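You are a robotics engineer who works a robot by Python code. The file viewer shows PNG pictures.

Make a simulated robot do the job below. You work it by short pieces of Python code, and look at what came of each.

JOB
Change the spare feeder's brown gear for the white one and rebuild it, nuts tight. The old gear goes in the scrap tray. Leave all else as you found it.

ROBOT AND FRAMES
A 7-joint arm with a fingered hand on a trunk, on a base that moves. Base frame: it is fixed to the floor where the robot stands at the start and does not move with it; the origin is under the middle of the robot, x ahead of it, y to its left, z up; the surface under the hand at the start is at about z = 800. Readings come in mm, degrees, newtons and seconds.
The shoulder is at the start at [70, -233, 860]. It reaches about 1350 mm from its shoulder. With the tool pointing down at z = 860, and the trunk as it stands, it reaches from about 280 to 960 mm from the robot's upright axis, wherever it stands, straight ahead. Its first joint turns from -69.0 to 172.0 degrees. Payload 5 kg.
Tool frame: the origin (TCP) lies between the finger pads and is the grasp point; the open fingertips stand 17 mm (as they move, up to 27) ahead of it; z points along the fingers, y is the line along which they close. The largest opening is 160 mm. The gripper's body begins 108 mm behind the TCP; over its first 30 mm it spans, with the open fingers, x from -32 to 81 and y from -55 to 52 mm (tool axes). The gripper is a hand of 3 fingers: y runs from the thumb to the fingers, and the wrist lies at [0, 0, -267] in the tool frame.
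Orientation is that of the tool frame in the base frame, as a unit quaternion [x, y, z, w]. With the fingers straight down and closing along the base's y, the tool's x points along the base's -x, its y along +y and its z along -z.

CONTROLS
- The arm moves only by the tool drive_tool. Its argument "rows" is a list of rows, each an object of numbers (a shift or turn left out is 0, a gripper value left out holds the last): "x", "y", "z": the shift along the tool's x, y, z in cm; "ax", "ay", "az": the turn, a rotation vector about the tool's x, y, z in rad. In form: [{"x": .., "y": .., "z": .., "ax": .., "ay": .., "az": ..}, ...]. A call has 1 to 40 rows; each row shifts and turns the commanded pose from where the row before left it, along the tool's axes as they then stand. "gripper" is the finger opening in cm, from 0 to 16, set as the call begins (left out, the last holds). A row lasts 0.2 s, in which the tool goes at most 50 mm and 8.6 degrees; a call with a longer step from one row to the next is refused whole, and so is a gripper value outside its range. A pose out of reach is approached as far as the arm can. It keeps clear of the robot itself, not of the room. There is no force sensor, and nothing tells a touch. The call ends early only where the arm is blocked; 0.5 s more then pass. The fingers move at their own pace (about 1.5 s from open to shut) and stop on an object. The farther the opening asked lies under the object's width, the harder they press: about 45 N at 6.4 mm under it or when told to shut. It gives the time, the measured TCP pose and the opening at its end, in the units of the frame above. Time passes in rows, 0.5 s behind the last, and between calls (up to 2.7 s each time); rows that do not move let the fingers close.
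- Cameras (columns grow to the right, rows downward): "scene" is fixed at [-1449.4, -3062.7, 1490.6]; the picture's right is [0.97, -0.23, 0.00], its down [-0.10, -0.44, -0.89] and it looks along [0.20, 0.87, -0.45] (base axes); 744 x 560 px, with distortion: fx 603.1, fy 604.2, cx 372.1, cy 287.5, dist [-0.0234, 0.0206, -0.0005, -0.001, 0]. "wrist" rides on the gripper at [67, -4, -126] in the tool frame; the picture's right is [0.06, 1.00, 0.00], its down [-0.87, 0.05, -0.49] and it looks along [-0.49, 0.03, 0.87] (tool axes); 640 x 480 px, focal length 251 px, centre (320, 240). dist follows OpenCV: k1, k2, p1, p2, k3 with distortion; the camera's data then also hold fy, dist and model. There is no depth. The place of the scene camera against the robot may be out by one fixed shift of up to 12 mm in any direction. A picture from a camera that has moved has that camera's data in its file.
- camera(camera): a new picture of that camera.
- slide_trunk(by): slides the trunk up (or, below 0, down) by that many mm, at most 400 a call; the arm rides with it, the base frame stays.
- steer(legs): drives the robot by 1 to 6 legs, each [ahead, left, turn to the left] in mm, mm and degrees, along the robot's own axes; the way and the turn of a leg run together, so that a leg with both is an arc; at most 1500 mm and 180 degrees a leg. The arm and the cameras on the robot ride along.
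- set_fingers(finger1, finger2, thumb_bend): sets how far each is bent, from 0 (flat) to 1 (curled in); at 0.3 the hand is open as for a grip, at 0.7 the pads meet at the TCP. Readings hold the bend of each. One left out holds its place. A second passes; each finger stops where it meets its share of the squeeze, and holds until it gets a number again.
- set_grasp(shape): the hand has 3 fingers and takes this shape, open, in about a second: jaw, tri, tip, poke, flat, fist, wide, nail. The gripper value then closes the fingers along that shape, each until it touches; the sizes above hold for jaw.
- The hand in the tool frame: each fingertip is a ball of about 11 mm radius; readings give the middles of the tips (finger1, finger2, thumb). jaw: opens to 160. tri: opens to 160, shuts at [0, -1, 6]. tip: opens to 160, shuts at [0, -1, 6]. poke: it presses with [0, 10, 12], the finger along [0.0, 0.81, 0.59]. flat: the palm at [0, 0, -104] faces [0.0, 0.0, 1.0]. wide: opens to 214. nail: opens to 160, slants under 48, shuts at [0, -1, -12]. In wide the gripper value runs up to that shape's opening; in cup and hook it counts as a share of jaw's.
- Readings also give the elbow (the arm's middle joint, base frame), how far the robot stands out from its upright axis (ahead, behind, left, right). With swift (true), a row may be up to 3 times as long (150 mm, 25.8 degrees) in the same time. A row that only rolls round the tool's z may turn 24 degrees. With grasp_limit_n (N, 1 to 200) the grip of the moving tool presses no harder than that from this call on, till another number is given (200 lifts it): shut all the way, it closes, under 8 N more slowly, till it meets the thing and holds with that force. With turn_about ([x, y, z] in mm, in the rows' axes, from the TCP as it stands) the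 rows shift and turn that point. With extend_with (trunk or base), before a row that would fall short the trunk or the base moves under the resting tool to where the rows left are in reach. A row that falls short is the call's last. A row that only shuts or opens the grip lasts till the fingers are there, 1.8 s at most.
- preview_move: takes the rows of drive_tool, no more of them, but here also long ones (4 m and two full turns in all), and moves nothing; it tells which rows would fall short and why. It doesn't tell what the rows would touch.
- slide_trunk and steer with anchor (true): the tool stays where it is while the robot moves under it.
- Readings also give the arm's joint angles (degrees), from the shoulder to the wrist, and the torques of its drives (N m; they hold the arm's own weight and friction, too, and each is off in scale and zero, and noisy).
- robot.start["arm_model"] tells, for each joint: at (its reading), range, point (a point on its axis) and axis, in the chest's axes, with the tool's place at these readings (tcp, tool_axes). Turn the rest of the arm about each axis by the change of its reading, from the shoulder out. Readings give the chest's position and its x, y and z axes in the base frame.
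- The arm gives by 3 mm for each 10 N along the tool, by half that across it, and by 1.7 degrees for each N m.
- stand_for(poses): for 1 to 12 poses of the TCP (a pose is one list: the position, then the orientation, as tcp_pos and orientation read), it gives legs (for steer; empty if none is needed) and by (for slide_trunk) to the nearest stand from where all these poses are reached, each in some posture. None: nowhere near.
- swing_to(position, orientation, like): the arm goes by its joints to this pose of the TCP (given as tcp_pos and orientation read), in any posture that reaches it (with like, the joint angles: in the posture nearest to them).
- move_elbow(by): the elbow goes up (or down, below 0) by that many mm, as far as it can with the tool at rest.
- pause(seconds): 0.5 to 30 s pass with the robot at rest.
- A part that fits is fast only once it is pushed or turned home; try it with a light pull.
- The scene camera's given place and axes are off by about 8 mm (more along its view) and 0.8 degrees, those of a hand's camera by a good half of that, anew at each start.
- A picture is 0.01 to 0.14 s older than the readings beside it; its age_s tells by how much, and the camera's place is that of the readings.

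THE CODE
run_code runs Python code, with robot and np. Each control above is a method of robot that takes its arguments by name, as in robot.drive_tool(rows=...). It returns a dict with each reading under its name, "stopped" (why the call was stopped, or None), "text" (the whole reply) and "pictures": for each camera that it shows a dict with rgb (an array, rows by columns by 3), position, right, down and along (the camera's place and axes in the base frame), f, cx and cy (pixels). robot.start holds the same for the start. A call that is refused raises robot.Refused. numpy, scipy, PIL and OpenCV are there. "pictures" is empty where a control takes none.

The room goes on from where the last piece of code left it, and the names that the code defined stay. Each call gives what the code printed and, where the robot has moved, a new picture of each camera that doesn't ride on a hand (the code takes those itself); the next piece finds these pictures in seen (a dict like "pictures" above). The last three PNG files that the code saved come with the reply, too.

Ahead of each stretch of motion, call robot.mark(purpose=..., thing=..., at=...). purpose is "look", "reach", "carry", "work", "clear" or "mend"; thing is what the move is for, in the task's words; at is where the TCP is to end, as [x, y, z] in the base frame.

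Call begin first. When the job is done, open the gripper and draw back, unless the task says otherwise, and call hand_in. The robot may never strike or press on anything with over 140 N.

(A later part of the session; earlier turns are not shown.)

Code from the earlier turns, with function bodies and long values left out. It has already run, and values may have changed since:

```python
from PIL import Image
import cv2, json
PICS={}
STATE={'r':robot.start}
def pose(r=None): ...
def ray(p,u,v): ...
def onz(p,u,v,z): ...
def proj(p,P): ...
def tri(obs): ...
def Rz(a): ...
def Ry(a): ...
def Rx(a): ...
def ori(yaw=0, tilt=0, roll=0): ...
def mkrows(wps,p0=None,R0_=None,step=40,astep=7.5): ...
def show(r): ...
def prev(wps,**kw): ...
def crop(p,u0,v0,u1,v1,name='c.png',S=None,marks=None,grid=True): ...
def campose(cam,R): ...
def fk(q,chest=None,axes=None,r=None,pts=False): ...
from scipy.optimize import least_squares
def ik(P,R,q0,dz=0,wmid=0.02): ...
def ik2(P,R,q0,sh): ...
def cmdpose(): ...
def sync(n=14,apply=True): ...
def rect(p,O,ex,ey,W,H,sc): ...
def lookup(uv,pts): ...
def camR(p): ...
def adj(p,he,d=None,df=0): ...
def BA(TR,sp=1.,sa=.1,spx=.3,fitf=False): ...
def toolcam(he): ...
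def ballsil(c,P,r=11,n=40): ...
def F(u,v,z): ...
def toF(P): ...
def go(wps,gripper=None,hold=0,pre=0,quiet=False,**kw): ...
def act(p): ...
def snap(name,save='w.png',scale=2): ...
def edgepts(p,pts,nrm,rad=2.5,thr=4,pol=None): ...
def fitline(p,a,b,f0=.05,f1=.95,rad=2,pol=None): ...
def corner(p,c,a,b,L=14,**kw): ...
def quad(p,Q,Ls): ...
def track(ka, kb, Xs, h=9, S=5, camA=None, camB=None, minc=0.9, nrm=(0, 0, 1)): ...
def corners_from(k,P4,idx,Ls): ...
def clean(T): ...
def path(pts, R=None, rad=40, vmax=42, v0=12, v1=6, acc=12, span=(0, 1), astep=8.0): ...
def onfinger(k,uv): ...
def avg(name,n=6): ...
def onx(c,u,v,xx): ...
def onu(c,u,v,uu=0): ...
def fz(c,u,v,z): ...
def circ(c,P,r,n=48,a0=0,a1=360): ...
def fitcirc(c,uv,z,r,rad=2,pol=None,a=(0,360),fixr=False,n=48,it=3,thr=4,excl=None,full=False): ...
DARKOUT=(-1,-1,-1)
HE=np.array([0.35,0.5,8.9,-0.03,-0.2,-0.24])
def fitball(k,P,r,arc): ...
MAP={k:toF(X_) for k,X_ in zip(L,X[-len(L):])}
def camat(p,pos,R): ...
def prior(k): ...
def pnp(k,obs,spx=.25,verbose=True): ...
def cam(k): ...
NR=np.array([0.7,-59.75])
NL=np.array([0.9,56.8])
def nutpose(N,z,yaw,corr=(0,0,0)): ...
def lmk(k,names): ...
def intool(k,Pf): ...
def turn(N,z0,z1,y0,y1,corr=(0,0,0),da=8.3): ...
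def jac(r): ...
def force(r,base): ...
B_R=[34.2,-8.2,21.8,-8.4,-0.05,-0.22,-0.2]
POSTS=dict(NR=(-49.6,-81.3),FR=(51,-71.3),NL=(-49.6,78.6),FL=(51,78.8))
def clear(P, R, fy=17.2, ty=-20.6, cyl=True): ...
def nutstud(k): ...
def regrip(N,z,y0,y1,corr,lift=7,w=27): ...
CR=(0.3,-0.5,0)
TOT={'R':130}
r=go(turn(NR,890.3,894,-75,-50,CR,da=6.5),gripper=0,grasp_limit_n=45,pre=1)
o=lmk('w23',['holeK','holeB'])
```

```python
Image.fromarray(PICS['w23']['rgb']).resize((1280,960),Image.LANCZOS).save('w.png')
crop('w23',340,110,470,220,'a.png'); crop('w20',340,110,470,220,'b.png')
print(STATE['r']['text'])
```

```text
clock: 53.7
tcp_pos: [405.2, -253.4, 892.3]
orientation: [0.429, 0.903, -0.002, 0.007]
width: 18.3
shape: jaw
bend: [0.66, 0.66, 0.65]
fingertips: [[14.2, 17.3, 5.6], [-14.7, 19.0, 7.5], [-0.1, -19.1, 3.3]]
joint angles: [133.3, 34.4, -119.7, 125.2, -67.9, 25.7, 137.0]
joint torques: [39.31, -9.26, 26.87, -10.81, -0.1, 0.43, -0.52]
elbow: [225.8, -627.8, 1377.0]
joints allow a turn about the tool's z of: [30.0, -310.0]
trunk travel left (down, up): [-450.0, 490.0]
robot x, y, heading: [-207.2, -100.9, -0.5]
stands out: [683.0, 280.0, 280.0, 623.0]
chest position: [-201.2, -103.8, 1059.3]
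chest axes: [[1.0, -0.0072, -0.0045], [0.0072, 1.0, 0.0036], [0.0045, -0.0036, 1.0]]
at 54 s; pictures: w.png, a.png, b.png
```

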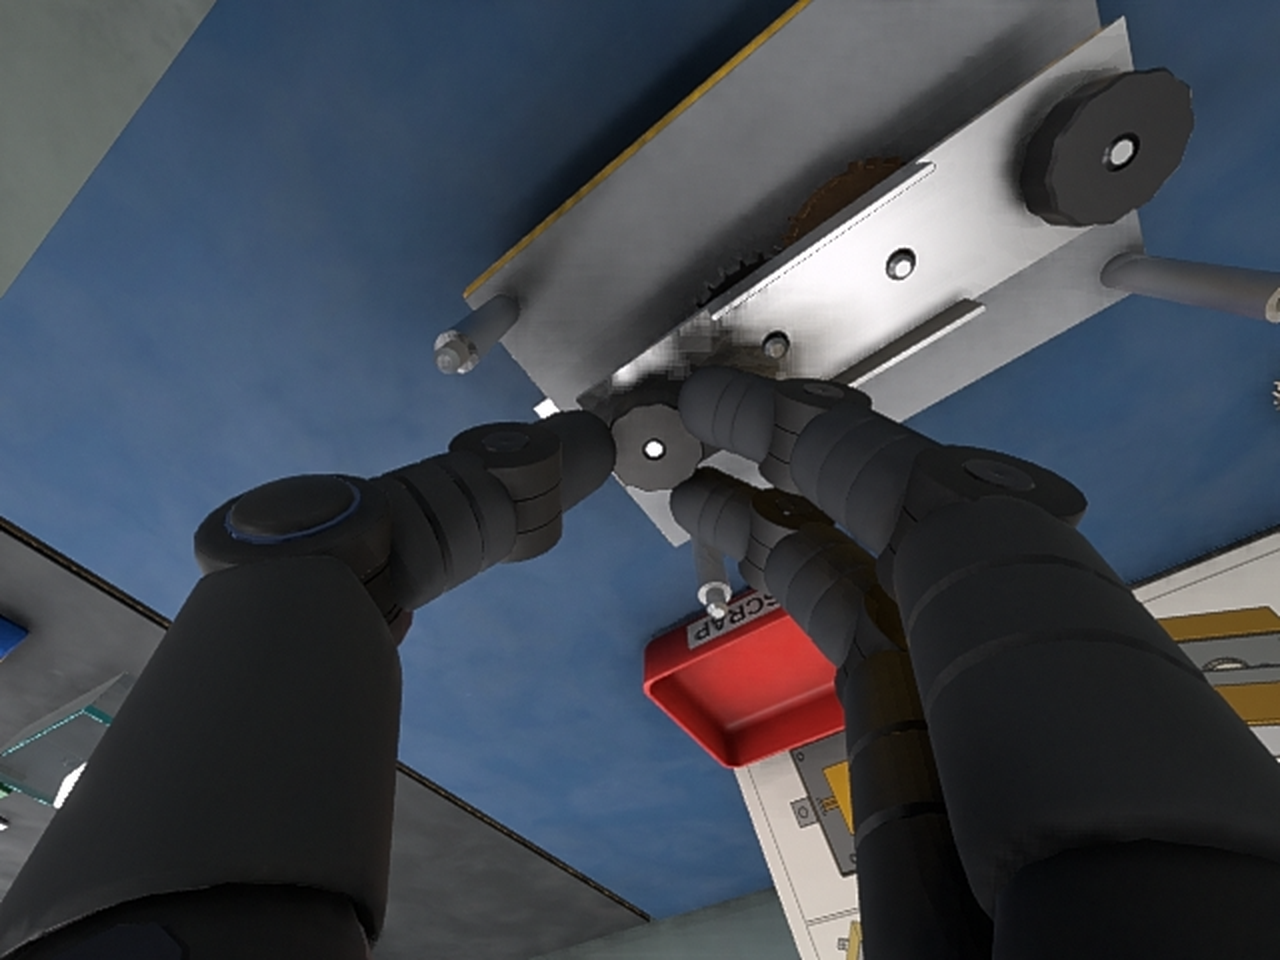

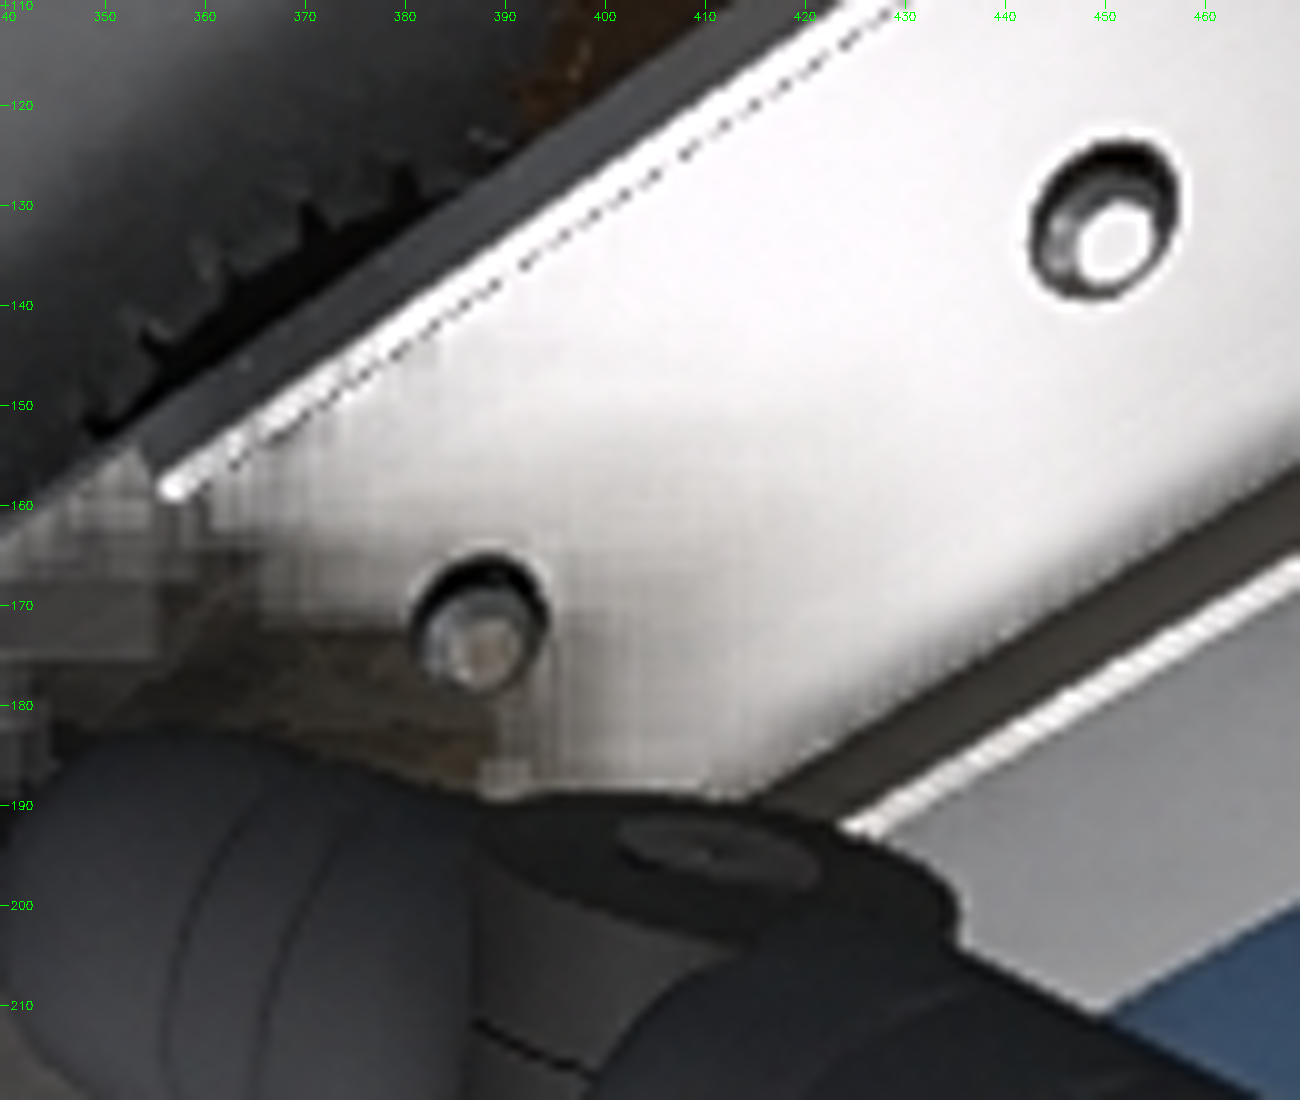

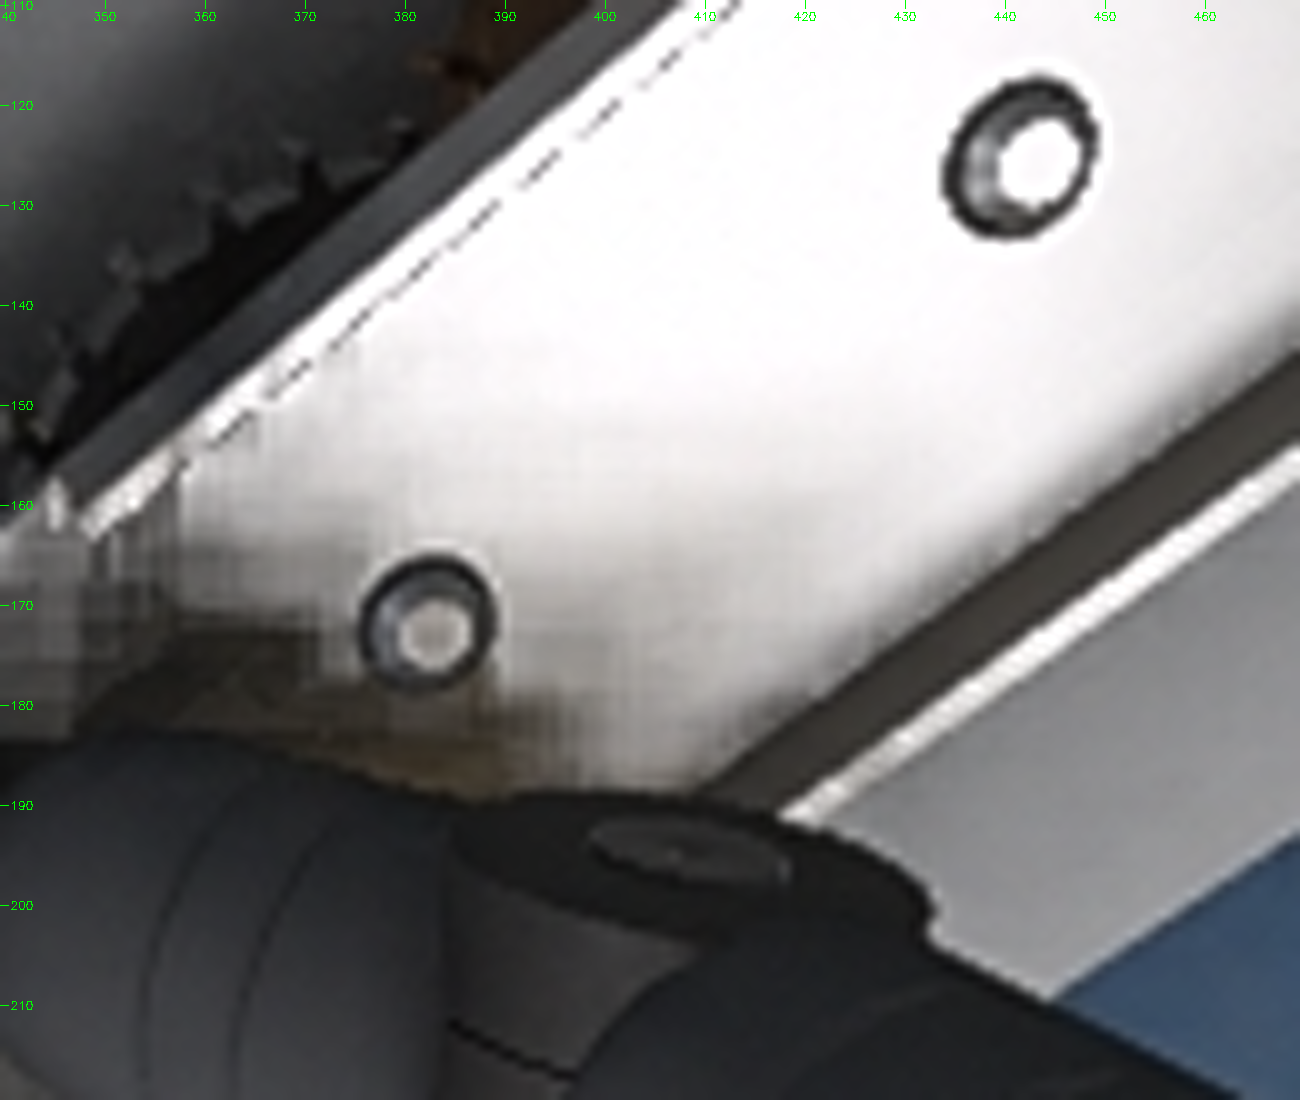

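```python
def fingermask(k,grow=1.5):
    c=dict(toolcam(HE));t=PICS[k]['tips'];m=np.zeros((480*4,640*4),np.uint8)
    for P,r_,sg in zip(t,(10,10,12),(1,1,-1)):
        pts=np.vstack([ballsil(c,P,r_+grow),ballsil(c,P+[0,sg*20,-16 if sg>0 else -22],r_+grow+2)])
        cv2.fillConvexPoly(m,cv2.convexHull(((pts+.5)*4).astype(np.int32)),1)
    return lambda u,v: bool(m[int(np.clip((v+.5)*4,0,1919)),int(np.clip((u+.5)*4,0,2559))])
def fitnut(k,c,uv,z,draw=None):
    ex=fingermask(k)
    P,r_,E,res=fitcirc(c,uv,z,13,rad=2,n=144,excl=ex,full=True,thr=5)
    W=np.array([onz(c,*e,z)[:2] for e in E]);best=None
    def f(x):
        d=W-x[:2];a=np.arctan2(d[:,1],d[:,0])-x[3];a=(a%(np.pi/6))-np.pi/12;return np.linalg.norm(d,axis=1)*np.cos(a)-x[2]
    for a0 in np.radians([0,7.5,15,22.5]):
        s_=least_squares(f,np.r_[P[:2],r_*.99,a0],loss='cauchy',f_scale=.12)
        if best is None or s_.cost<best.cost: best=s_
    x=best.x
    if draw: u0,v0=(np.array(uv)-40).astype(int);crop(c,u0,v0,u0+80,v0+80,draw,marks=E)
    return np.r_[x[:2],z],x[2],np.degrees(x[3])%30
for k in('w18','w19','w20','w21','w22','w23'):
    c=cam(k);uv,_=fitcirc(c,(325,226.5),888.7,2.15,rad=2.5,pol=DARKOUT);P,ap,an=fitnut(k,c,uv,888.7,draw='a.png' if k=='w23' else None)
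    print(k,'outline-stud px',proj(c,P)[0]-uv,'apothem',ap.round(2),'angle',an.round(1))
```

```text
w18 outline-stud px [ 0.1  -0.01] apothem 12.94 angle 4.9
w19 outline-stud px [ 0.   -0.16] apothem 12.8 angle 2.5
w20 outline-stud px [-0.02 -0.12] apothem 12.82 angle 18.3
w21 outline-stud px [-0.12 -0.57] apothem 13.3 angle 12.0
w22 outline-stud px [0.08 0.05] apothem 12.86 angle 11.9
w23 outline-stud px [-0.12  0.51] apothem 12.93 angle 5.2
at 54 s; pictures: a.png
```

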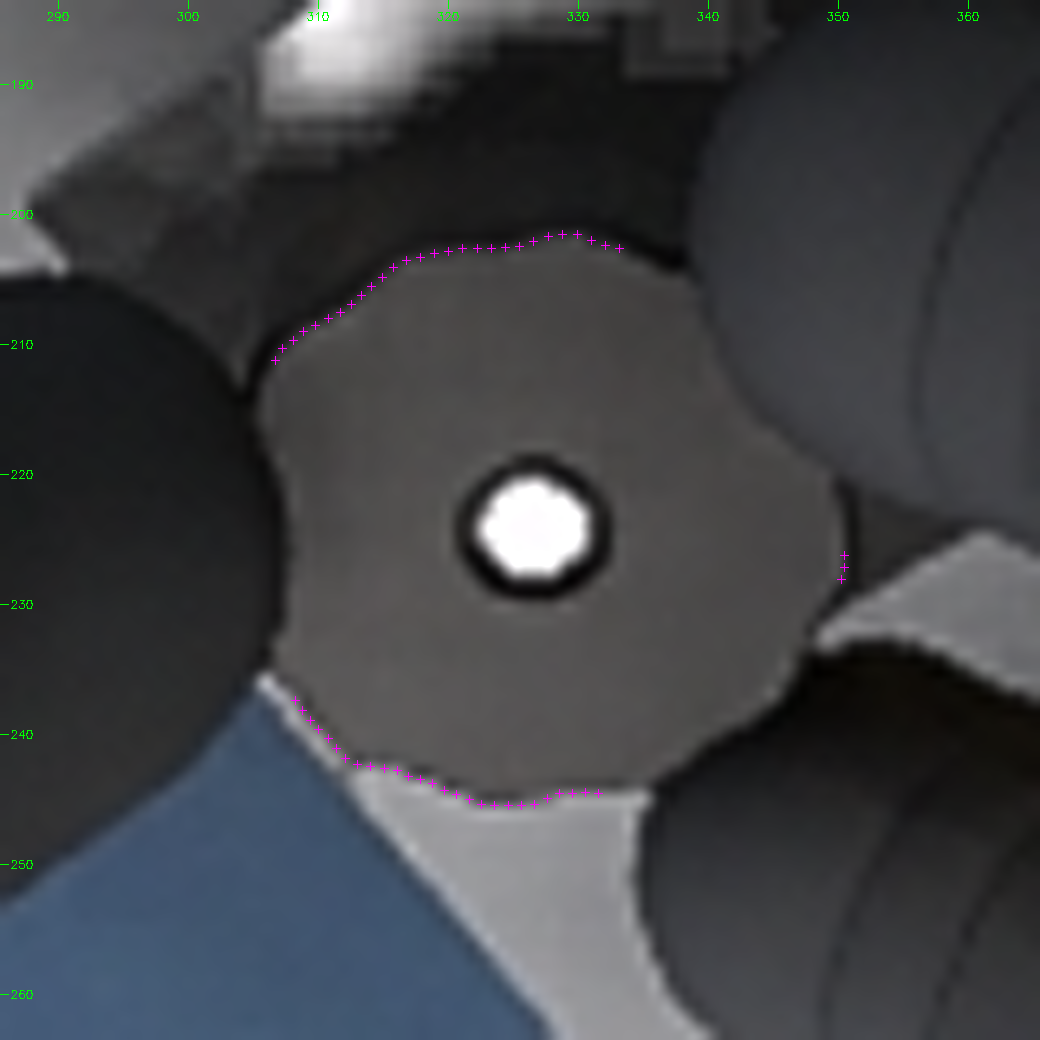

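```python
r=go(turn(NR,892.3,892.3,-50,63,CR)); print(force(r,B_R)); TOT['R']+=113
p=snap('w24',save=None); crop('w24',270,150,400,280,'a.png',S=6); nutstud('w24')
```

```text
t 56.9 tcp [ 409.6 -250.4  891.3] err [ 1.    0.79 -1.  ] aerr [-0.06  0.1   0.34] w 17.8 stop None
   q [137.1, 32.1, -125.5, 124.5, -62.2, 27.6, 23.2] tq [35.82, -9.85, 23.86, -6.5, 0.15, 1.63, -0.23]
[-6.95 -0.19  5.12]
w24 F cmd [  3.36 -60.71 892.3 ] F cam [  2.41 -60.31 892.84] F read [  4.19 -59.74 891.3 ] aerr [0.04 0.   0.33] tips [[14.2, 17.3, 5.6], [-15.0, 16.0, 5.8], [-0.1, -19.1, 3.3]]
w24 stud [326.84 225.17] 2.09 hole [326.83 225.55] 3.29 d [-0.01  0.38]
at 57 s; pictures: scene, a.png
```

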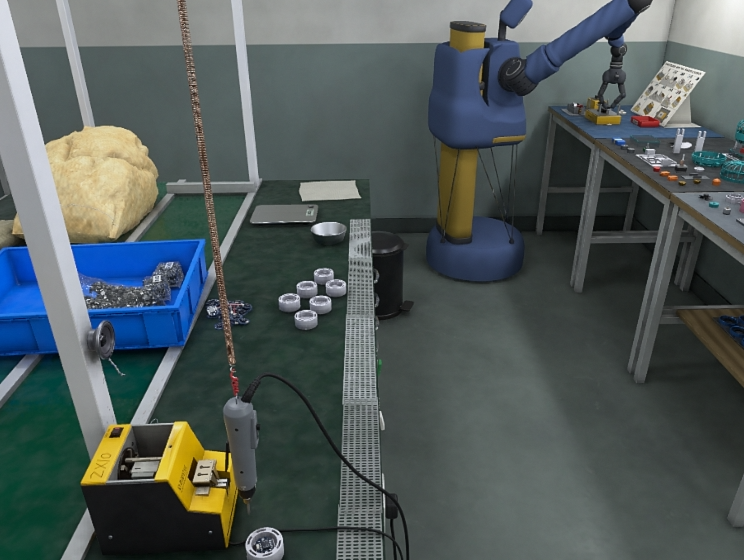

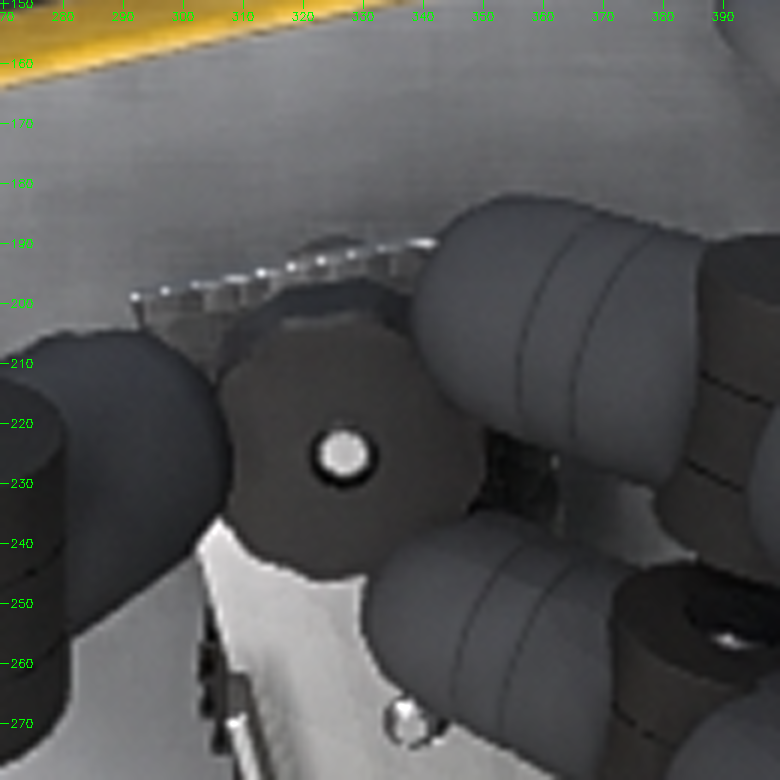

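```python
NOFF=np.array([0.3,2.9,0])
def unstroke(N,key,ya,yb,zg,zp,name,base,corr):
    regrip(N,zg,yb,ya,corr)
    r=go(turn(N,zg,zp,ya,yb,corr),gripper=0,grasp_limit_n=35,pre=1); TOT[key]+=yb-ya
    print('total',TOT[key],'force',force(r,base))
    p=snap(name,save=None); crop(name,270,150,400,280,'a.png',S=6); nutstud(name)
CR=(0.5,-0.5,0)
unstroke(NR,'R',-75,63,890.8,893.5,'w25',B_R,CR)
```

```text
t 65.2 tcp [ 409.7 -252.2  891.6] err [ 0.41 -0.83 -1.9 ] aerr [-0.02  0.26 -0.17] w 17.3 stop None
   q [137.4, 32.0, -126.0, 124.4, -61.9, 27.9, 23.5] tq [36.5, -9.07, 27.62, -9.16, 1.14, 0.73, -0.18]
total 406 force [-4.03  3.32  8.62]
w25 F cmd [  4.07 -60.75 893.5 ] F cam [  2.47 -61.33 891.83] F read [  4.64 -61.48 891.6 ] aerr [ 0.04  0.26 -0.16] tips [[14.4, 18.1, 6.0], [-15.5, 18.7, 6.3], [0.1, -17.8, 4.1]]
w25 stud [327.71 228.06] 2.14 hole [327.69 228.58] 3.41 d [-0.02  0.52]
at 65 s; pictures: scene, a.png
```

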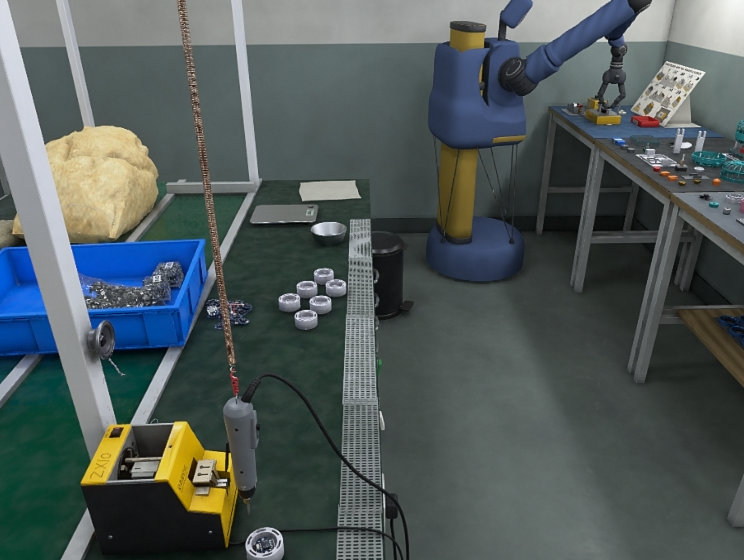

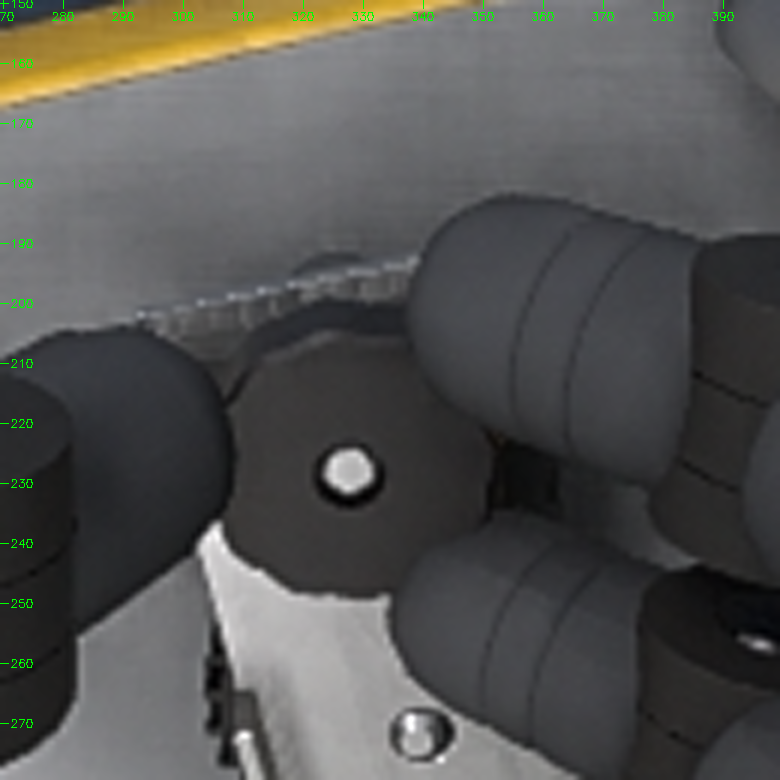

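```python
NOFF=np.array([0.2,2.4,0])
unstroke(NR,'R',-75,63,891.2,893.8,'w26',B_R,CR)
```

```text
t 73.4 tcp [ 407.9 -251.4  894. ] err [-0.9  -0.17  0.2 ] aerr [-0.45 -0.14  0.03] w 18.3 stop None
   q [137.3, 31.8, -125.5, 124.6, -62.4, 27.6, 23.6] tq [35.55, -9.54, 29.06, -9.08, 2.31, 1.06, -0.21]
total 544 force [-5.75  6.64  8.19]
w26 F cmd [  3.56 -60.71 893.8 ] F cam [  1.92 -60.65 894.82] F read [  2.72 -61.05 894.  ] aerr [-0.41 -0.13 -0.01] tips [[14.2, 16.7, 4.8], [-15.1, 16.7, 5.2], [-0.2, -18.1, 4.4]]
w26 stud [325.37 225.75] 2.07 hole [325.47 226.36] 3.41 d [0.1  0.61]
at 73 s; pictures: scene, a.png
```

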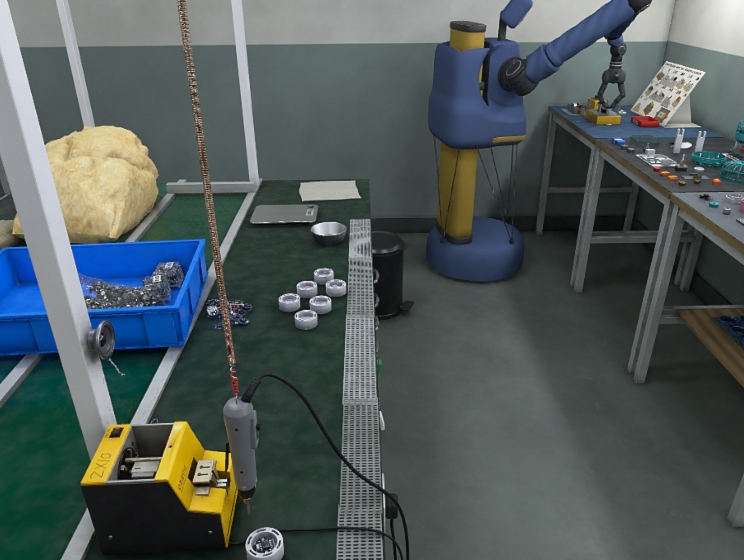

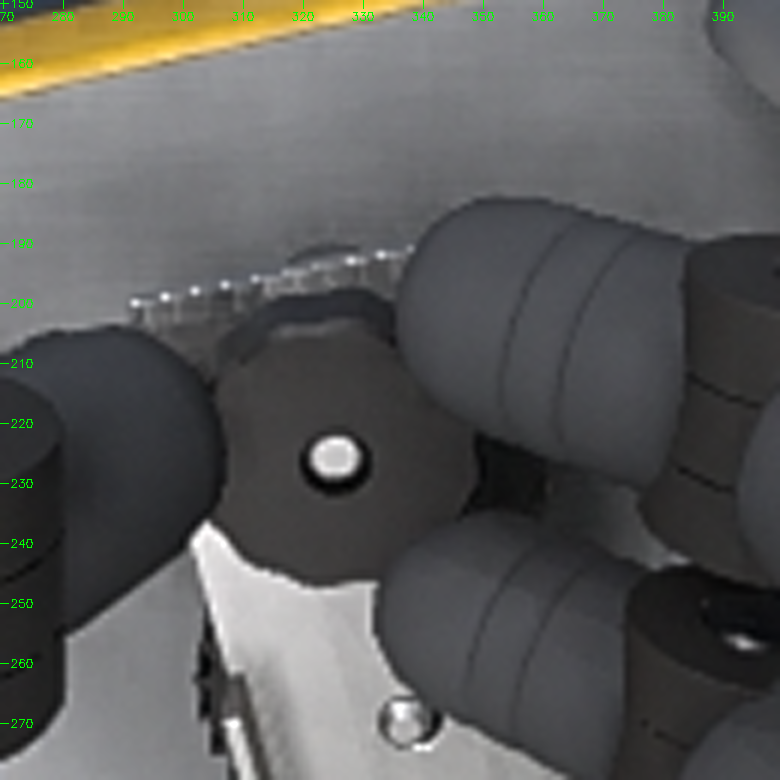

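```python
def rise(k,zs=888.7,draw=None):
    c=cam(k);uv,_=fitcirc(c,(325,226.5),zs,2.15,rad=3,pol=DARKOUT);P,ap,an=fitnut(k,c,uv,zs,draw=draw)
    d=proj(c,P)[0]-uv;S=onz(c,*uv,zs);sc=(proj(c,S+[0,0,1])[0]-uv)
    print(k,'outline-stud px',d,'rise mm',(d@sc/(sc@sc)).round(2),'apothem',ap.round(2),'angle',an.round(1))
regrip(NR,890.8,63,-75,CR)
p=snap('w27',save=None);avg('w27',3);rise('w27');crop('w27',285,190,365,270,'a.png');rise('w22');rise('w18')
```

```text
w27 F cmd [ -0.86 -61.49 890.8 ] F cam [ -2.   -59.87 893.55] F read [ -0.68 -61.93 892.2 ] aerr [0.2  0.09 0.01] tips [[15.2, 21.5, 6.4], [-15.0, 23.9, 6.0], [-0.2, -26.1, 4.7]]
[79, 73, 77, 82]
w27 outline-stud px [0.1  0.86] rise mm 1.06 apothem 12.81 angle 29.4
w22 outline-stud px [0.08 0.05] rise mm 0.07 apothem 12.86 angle 11.9
w18 outline-stud px [ 0.1  -0.01] rise mm -0.01 apothem 12.94 angle 4.9
at 77 s; pictures: scene, a.png
```

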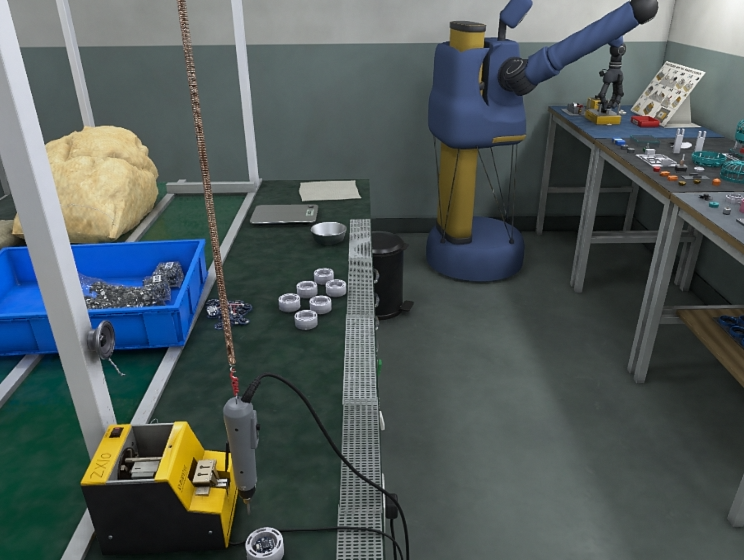

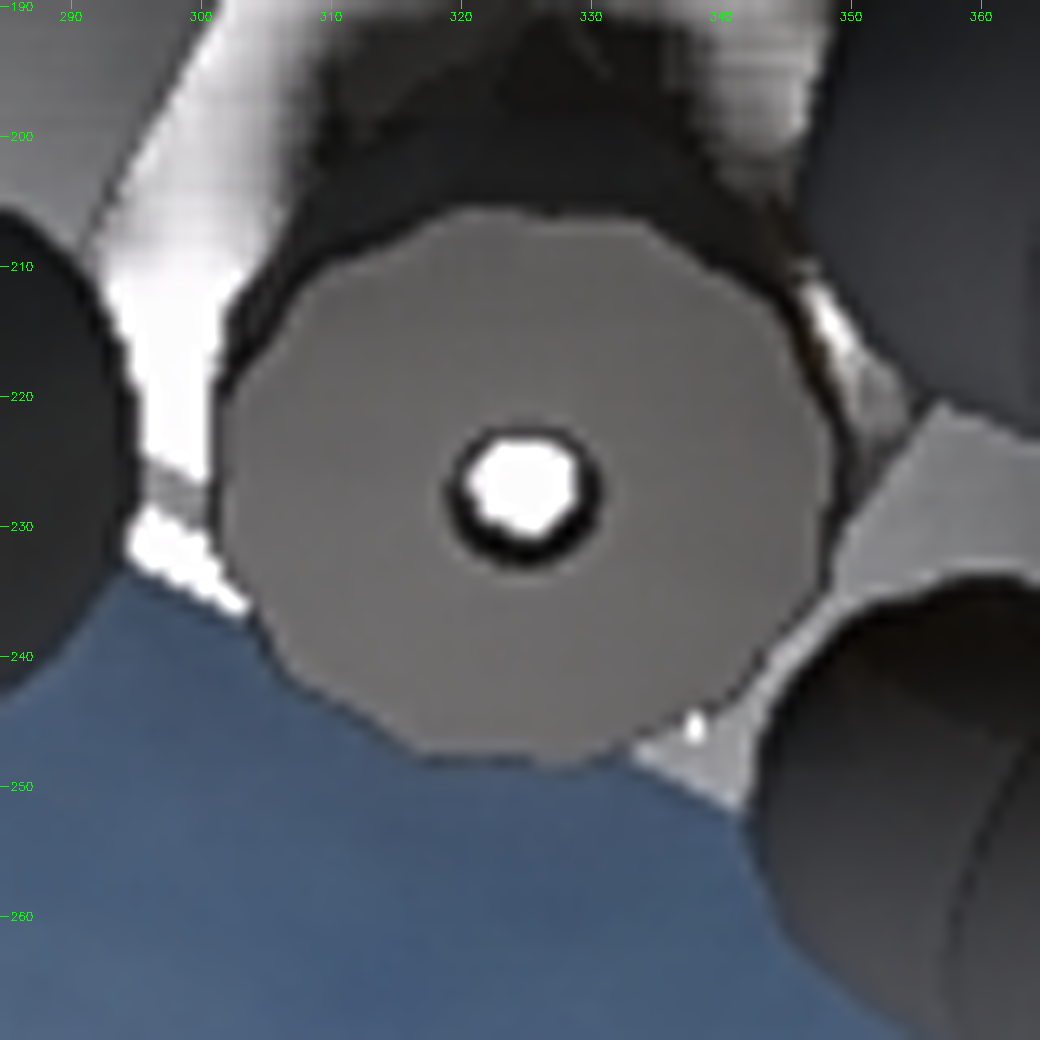

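```python
r=go(turn(NR,890.8,893.5,-75,63,CR),gripper=0,grasp_limit_n=35,pre=1); TOT['R']+=138
print('total',TOT['R'],'force',force(r,B_R))
p=snap('w28',save=None); crop('w28',270,150,400,280,'a.png',S=6); nutstud('w28')
for z in(893.5,895,897): print(z,[(y,round(clear(*nutpose(NR,z,y),cyl=False),1).item(),round(clear(*nutpose(NR,z,y)),1).item()) for y in(70,75,80,85,120,125,130,135,205,210,215,225)])
```

```text
t 81.5 tcp [ 407.3 -251.5  893.2] err [-1.5  -0.27 -0.3 ] aerr [-0.08  0.35  0.09] w 16.8 stop None
   q [137.2, 32.0, -125.7, 124.6, -62.1, 28.0, 23.3] tq [39.42, -10.86, 34.37, -11.21, 2.5, 0.89, -0.04]
total 682 force [-5.26  7.67 17.71]
w28 F cmd [  3.56 -60.71 893.5 ] F cam [  2.6  -62.2  892.73] F read [  2.15 -61.27 893.2 ] aerr [-0.02  0.34  0.17] tips [[14.6, 15.4, 6.0], [-15.5, 17.0, 5.8], [0.6, -20.9, 4.7]]
w28 stud [324.68 227.32] 2.1 hole [324.71 228.23] 3.46 d [0.02 0.91]
893.5 [(70, 3.8, 0.1), (75, 2.1, -2.1), (80, 1.4, -0.5), (85, 1.9, 1.1), (120, 1.6, 0.7), (125, 1.2, -0.9), (130, 2.1, -1.9), (135, 4.0, -0.1), (205, 6.1, 3.0), (210, 3.2, -0.4), (215, 0.6, -2.4), (225, -1.6, -2.8)]
895 [(70, 4.2, 0.1), (75, 2.5, -1.5), (80, 1.8, 0.0), (85, 2.3, 1.5), (120, 2.1, 1.2), (125, 1.7, -0.4), (130, 2.6, -1.9), (135, 4.4, 0.7), (205, 6.5, 3.0), (210, 3.6, 0.4), (215, 1.1, -2.4), (225, -1.0, -2.2)]
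897 [(70, 4.9, 0.2), (75, 3.3, -0.8), (80, 2.7, 1.0), (85, 3.1, 2.4), (120, 2.9, 2.1), (125, 2.6, 0.5), (130, 3.4, -1.1), (135, 5.1, 0.7), (205, 6.9, 3.7), (210, 4.3, 1.4), (215, 2.1, -2.1), (225, -0.1, -1.3)]
at 81 s; pictures: scene, a.png
```

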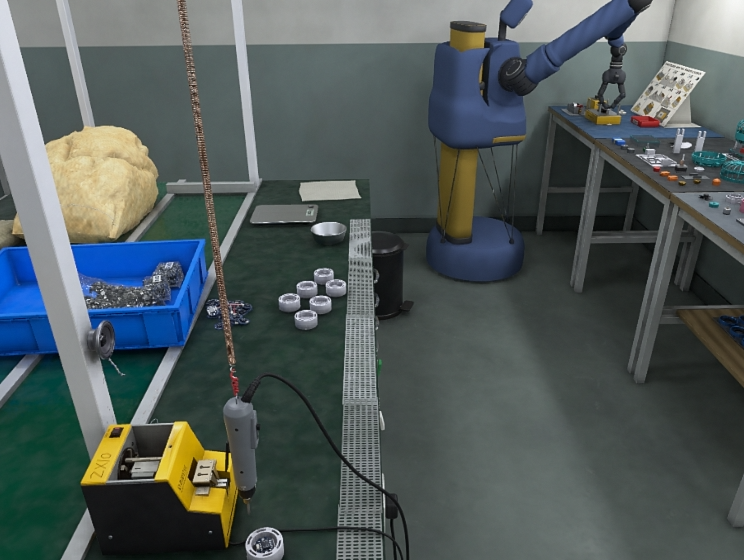

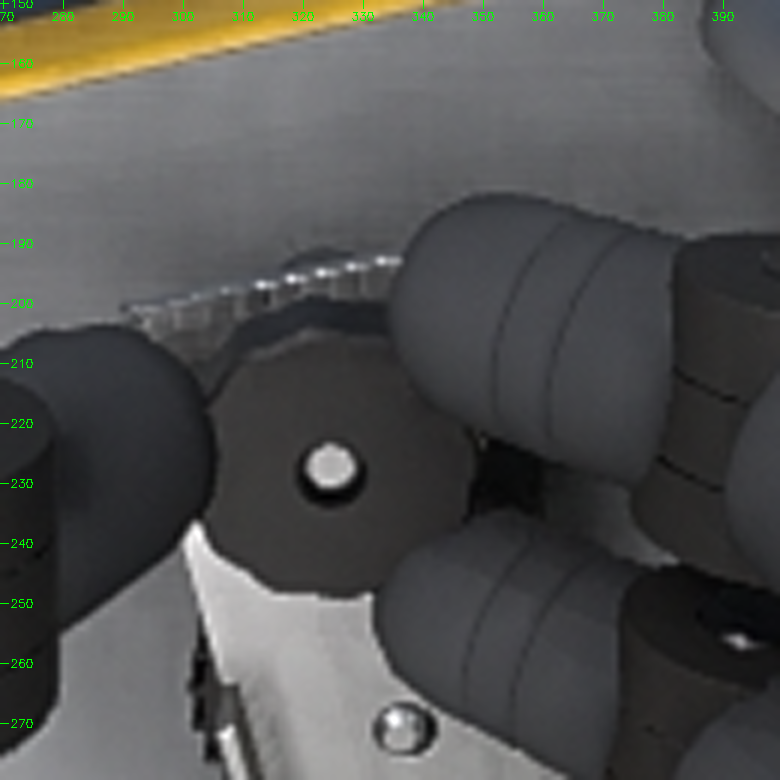

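```python
CR=(0.5,-0.9,0)
unstroke(NR,'R',-75,63,891.2,893.6,'w29',B_R,CR)
```

```text
t 89.6 tcp [ 407.9 -251.2  893.6] err [-0.82  0.42  0.  ] aerr [-0.12  0.2   0.09] w 19.7 stop None
   q [137.1, 32.1, -125.3, 124.6, -62.4, 27.7, 23.4] tq [36.64, -11.04, 31.73, -7.88, 2.93, 1.73, -0.1]
total 820 force [-8.63  8.27 11.34]
w29 F cmd [  3.56 -61.11 893.6 ] F cam [  1.16 -60.5  893.91] F read [  2.68 -60.86 893.6 ] aerr [-0.02  0.16  0.05] tips [[15.0, 15.9, 5.0], [-15.5, 18.4, 4.7], [-0.6, -19.4, 4.2]]
w29 stud [324.55 227.08] 2.05 hole [324.66 228.26] 3.47 d [0.1  1.19]
at 90 s; pictures: scene, a.png
```

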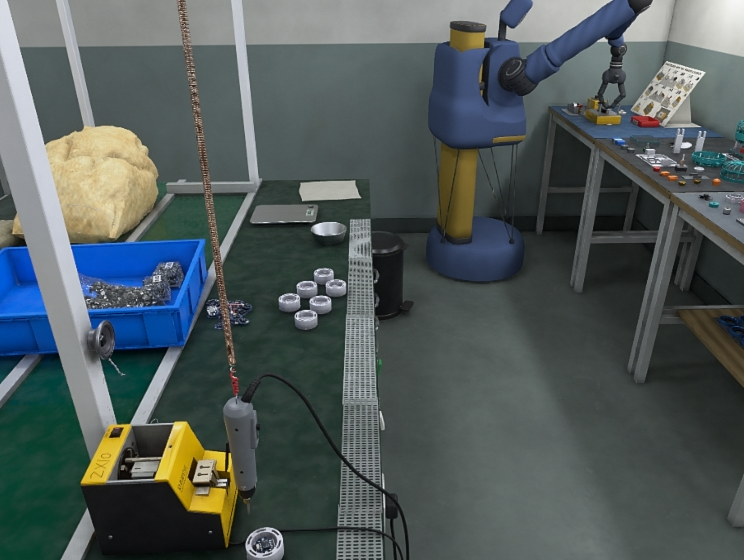

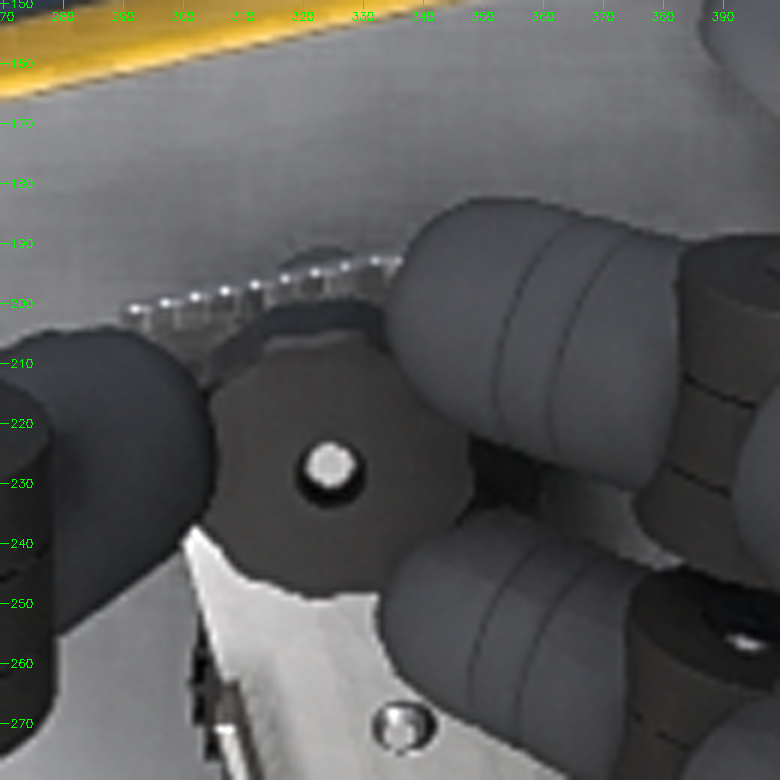

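```python
unstroke(NR,'R',-75,63,891.6,893.8,'w30',B_R,CR)
```

```text
t 97.6 tcp [ 407.5 -254.4  893.9] err [-1.22 -2.78  0.1 ] aerr [-0.22  0.14  0.03] w 18.9 stop None
   q [137.0, 32.3, -125.2, 124.6, -62.9, 27.7, 23.2] tq [35.1, -12.39, 36.3, -11.8, 5.23, 0.35, -0.13]
total 958 force [-4.35 16.11 11.31]
w30 F cmd [  3.56 -61.11 893.8 ] F cam [  2.32 -63.03 893.55] F read [  2.91 -64.07 893.9 ] aerr [-0.25  0.2   0.04] tips [[15.2, 12.2, 3.9], [-15.0, 21.0, 4.3], [0.1, -19.2, 4.2]]
w30 stud [320.98 227.6 ] 3.08 hole [317.36 225.09] 4.52 d [-3.62 -2.51]
at 98 s; pictures: scene, a.png
```

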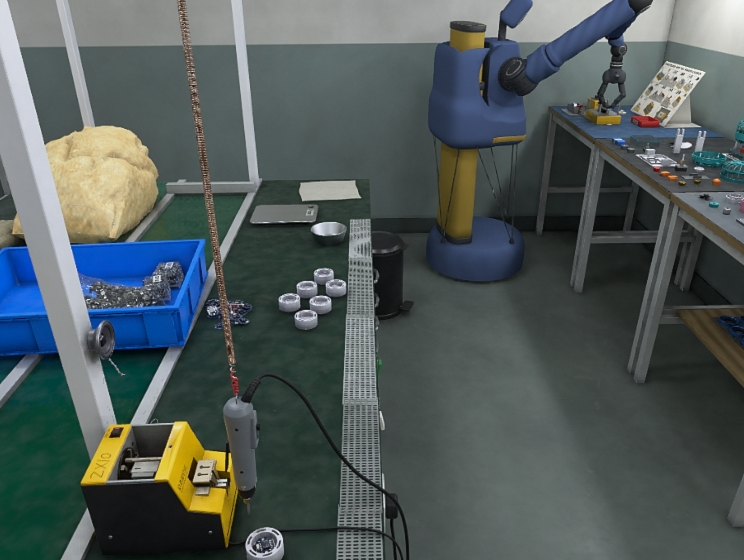

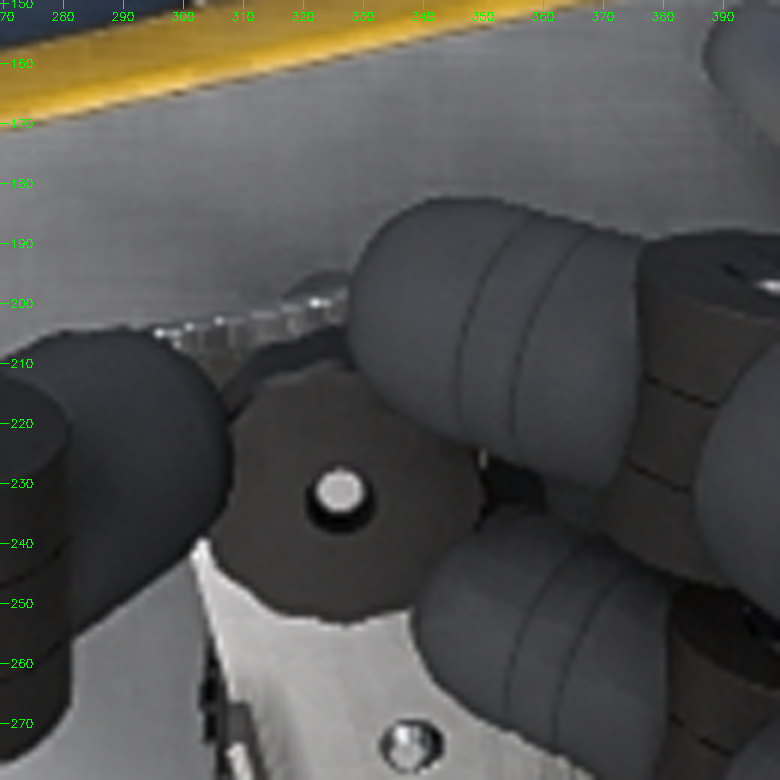

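```python
go([nutpose(NR,902,63,CR),nutpose(NR,915,55,CR)+(49,25),nutpose(NR,922,35,CR)+(49,25),nutpose(NR,924,12,CR)+(49,25),nutpose(NR,924,-11,CR)+(49,25)],gripper=27,pre=1,swift=True)
r=robot.set_grasp(shape='tri');STATE['r']=r;print(r['text'])
go([nutpose(NR,922,-30,CR)+(49,25),nutpose(NR,920,-50,CR)+(49,25),nutpose(NR,918,-66,CR)+(49,25),nutpose(NR,916,-75,CR)+(49,25)],gripper=30,swift=True,hold=2)
p=snap('w31')
```

```text
t 100.0 tcp [ 405.2 -248.5  924.5] err [-1.03  4.6   0.5 ] aerr [0.24 0.09 0.1 ] w 27.6 stop None
   q [136.6, 33.9, -120.4, 123.9, -67.2, 30.0, 96.2] tq [34.66, -9.97, 22.29, -9.57, -0.16, 0.07, -0.25]
clock: 101.0
tcp_pos: [405.2, -248.6, 924.6]
orientation: [0.094, 0.996, 0.002, -0.001]
width: 159.5
shape: tri
bend: [0.31, 0.31, 0.31]
fingertips: [[14.7, 88.8, 6.9], [-14.5, 89.9, 6.5], [-0.2, -91.4, 5.0]]
joint angles: [136.6, 33.9, -120.4, 123.9, -67.2, 30.0, 96.1]
joint torques: [34.88, -8.84, 22.43, -9.87, -0.05, 0.06, -0.15]
elbow: [207.5, -623.0, 1395.2]
trunk travel left (down, up): [-450.0, 490.0]
robot x, y, heading: [-207.2, -100.9, -0.5]
stands out: [666.0, 280.0, 280.0, 619.0]
chest position: [-202.7, -104.9, 1060.6]
chest axes: [[1.0, -0.0072, -0.0038], [0.0072, 1.0, 0.0035], [0.0038, -0.0035, 1.0]]
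t 102.7 tcp [ 402.3 -248.2  916.3] err [-1.93  3.32  0.3 ] aerr [ 0.09 -0.07  0.27] w 61.5 stop None
   q [133.7, 34.9, -117.0, 124.3, -70.2, 28.6, 160.2] tq [36.09, -9.02, 22.24, -8.17, 0.04, 0.01, -0.16]
w31 F cmd [ -0.86 -61.89 916.  ] F cam [ -4.81 -58.81 917.62] F read [ -3.4  -59.01 916.3 ] aerr [-0.05  0.11  0.37] tips [[15.3, 33.9, 5.9], [-14.8, 34.7, 6.4], [0.1, -48.4, 5.8]]
at 103 s; pictures: scene, w.png
```

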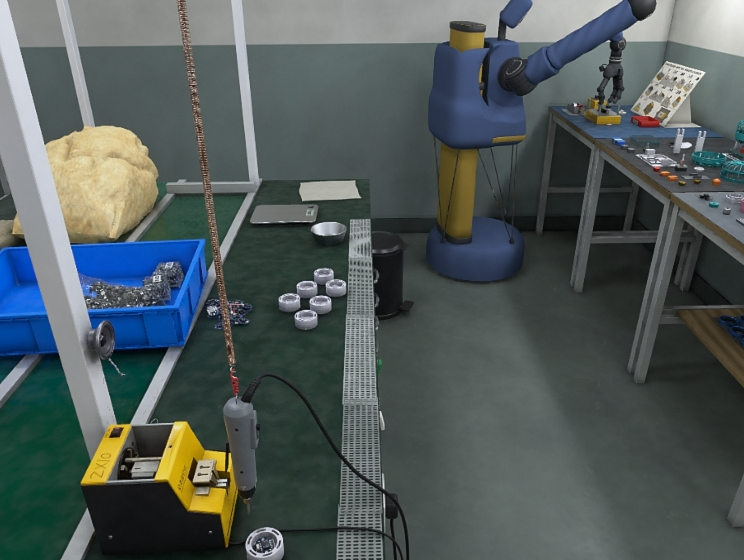

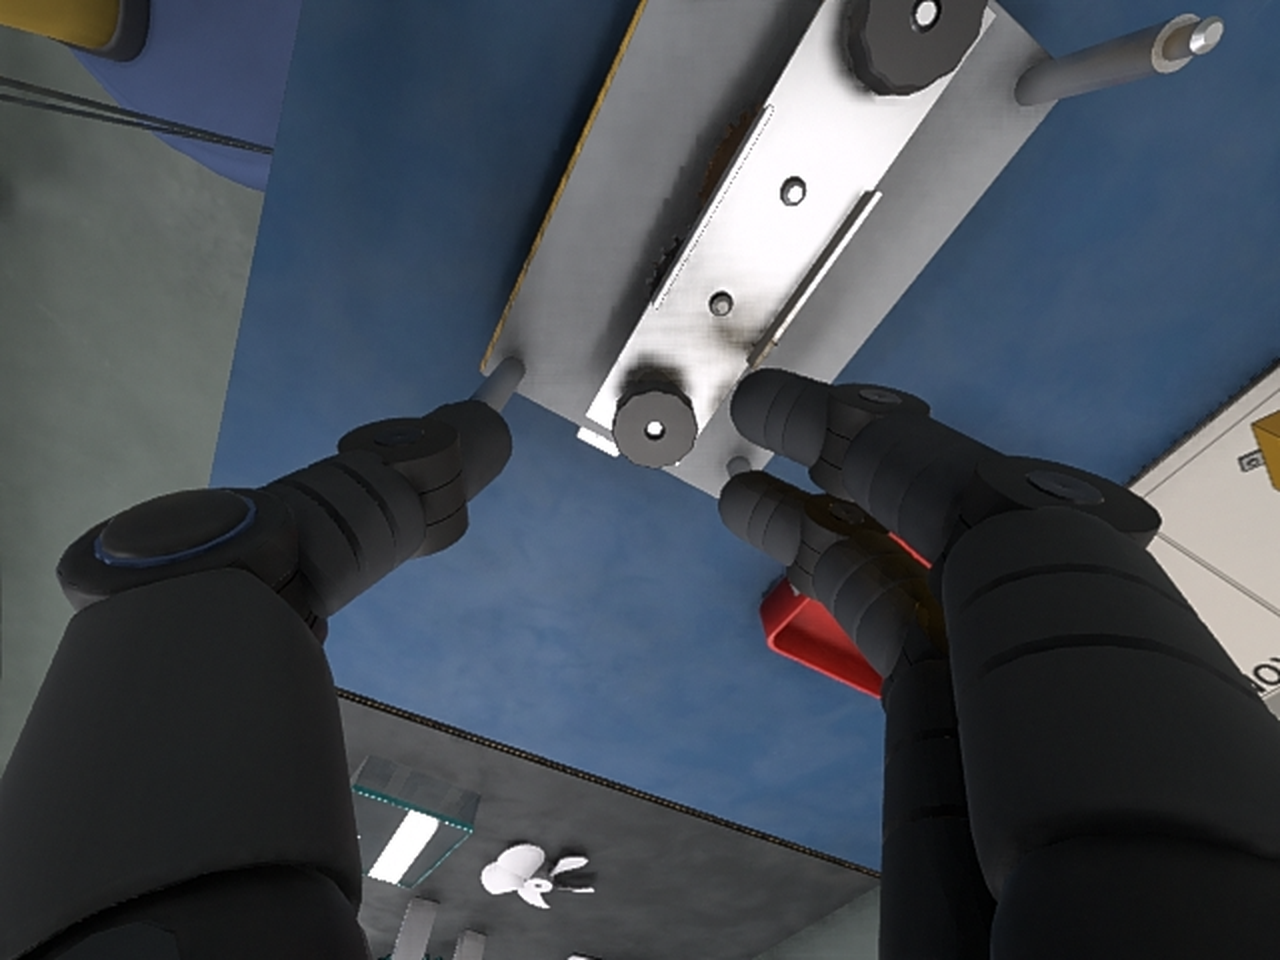

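```python
p=snap('w31b',save=None); crop('w31b',150,150,450,320,'a.png'); print(force(STATE['r'],B_R))
robot.mark(purpose='mend',thing="clear the thumb from the post, regrip the right nut",at=F(*NR,893).tolist())
r=go([nutpose(NR,922,-75,CR)],gripper=28,hold=2); print(force(r,B_R))
p=snap('w32')
```

```text
w31b F cmd [ -0.86 -61.89 916.  ] F cam [ -4.44 -58.9  917.92] F read [ -3.4  -59.01 916.3 ] aerr [-0.04  0.06  0.39] tips [[15.3, 33.9, 5.9], [-14.8, 34.7, 6.4], [0.1, -48.4, 5.8]]
[-0.95  0.2   1.95]
t 104.9 tcp [ 402.3 -246.6  923. ] err [-1.93  4.92  1.  ] aerr [0.   0.   0.44] w 29.2 stop None
   q [134.0, 34.8, -116.7, 124.0, -70.5, 29.2, 160.0] tq [34.58, -9.73, 23.34, -8.37, -0.11, -0.08, -0.12]
[-0.64 -0.02  1.9 ]
w32 F cmd [ -0.86 -61.89 922.  ] F cam [ -4.22 -57.77 923.91] F read [ -3.72 -57.44 923.  ] aerr [-0.02  0.02  0.44] tips [[15.2, 23.5, 6.1], [-15.1, 23.8, 5.4], [-0.6, -26.0, 3.8]]
at 105 s; pictures: scene, a.png, w.png
```

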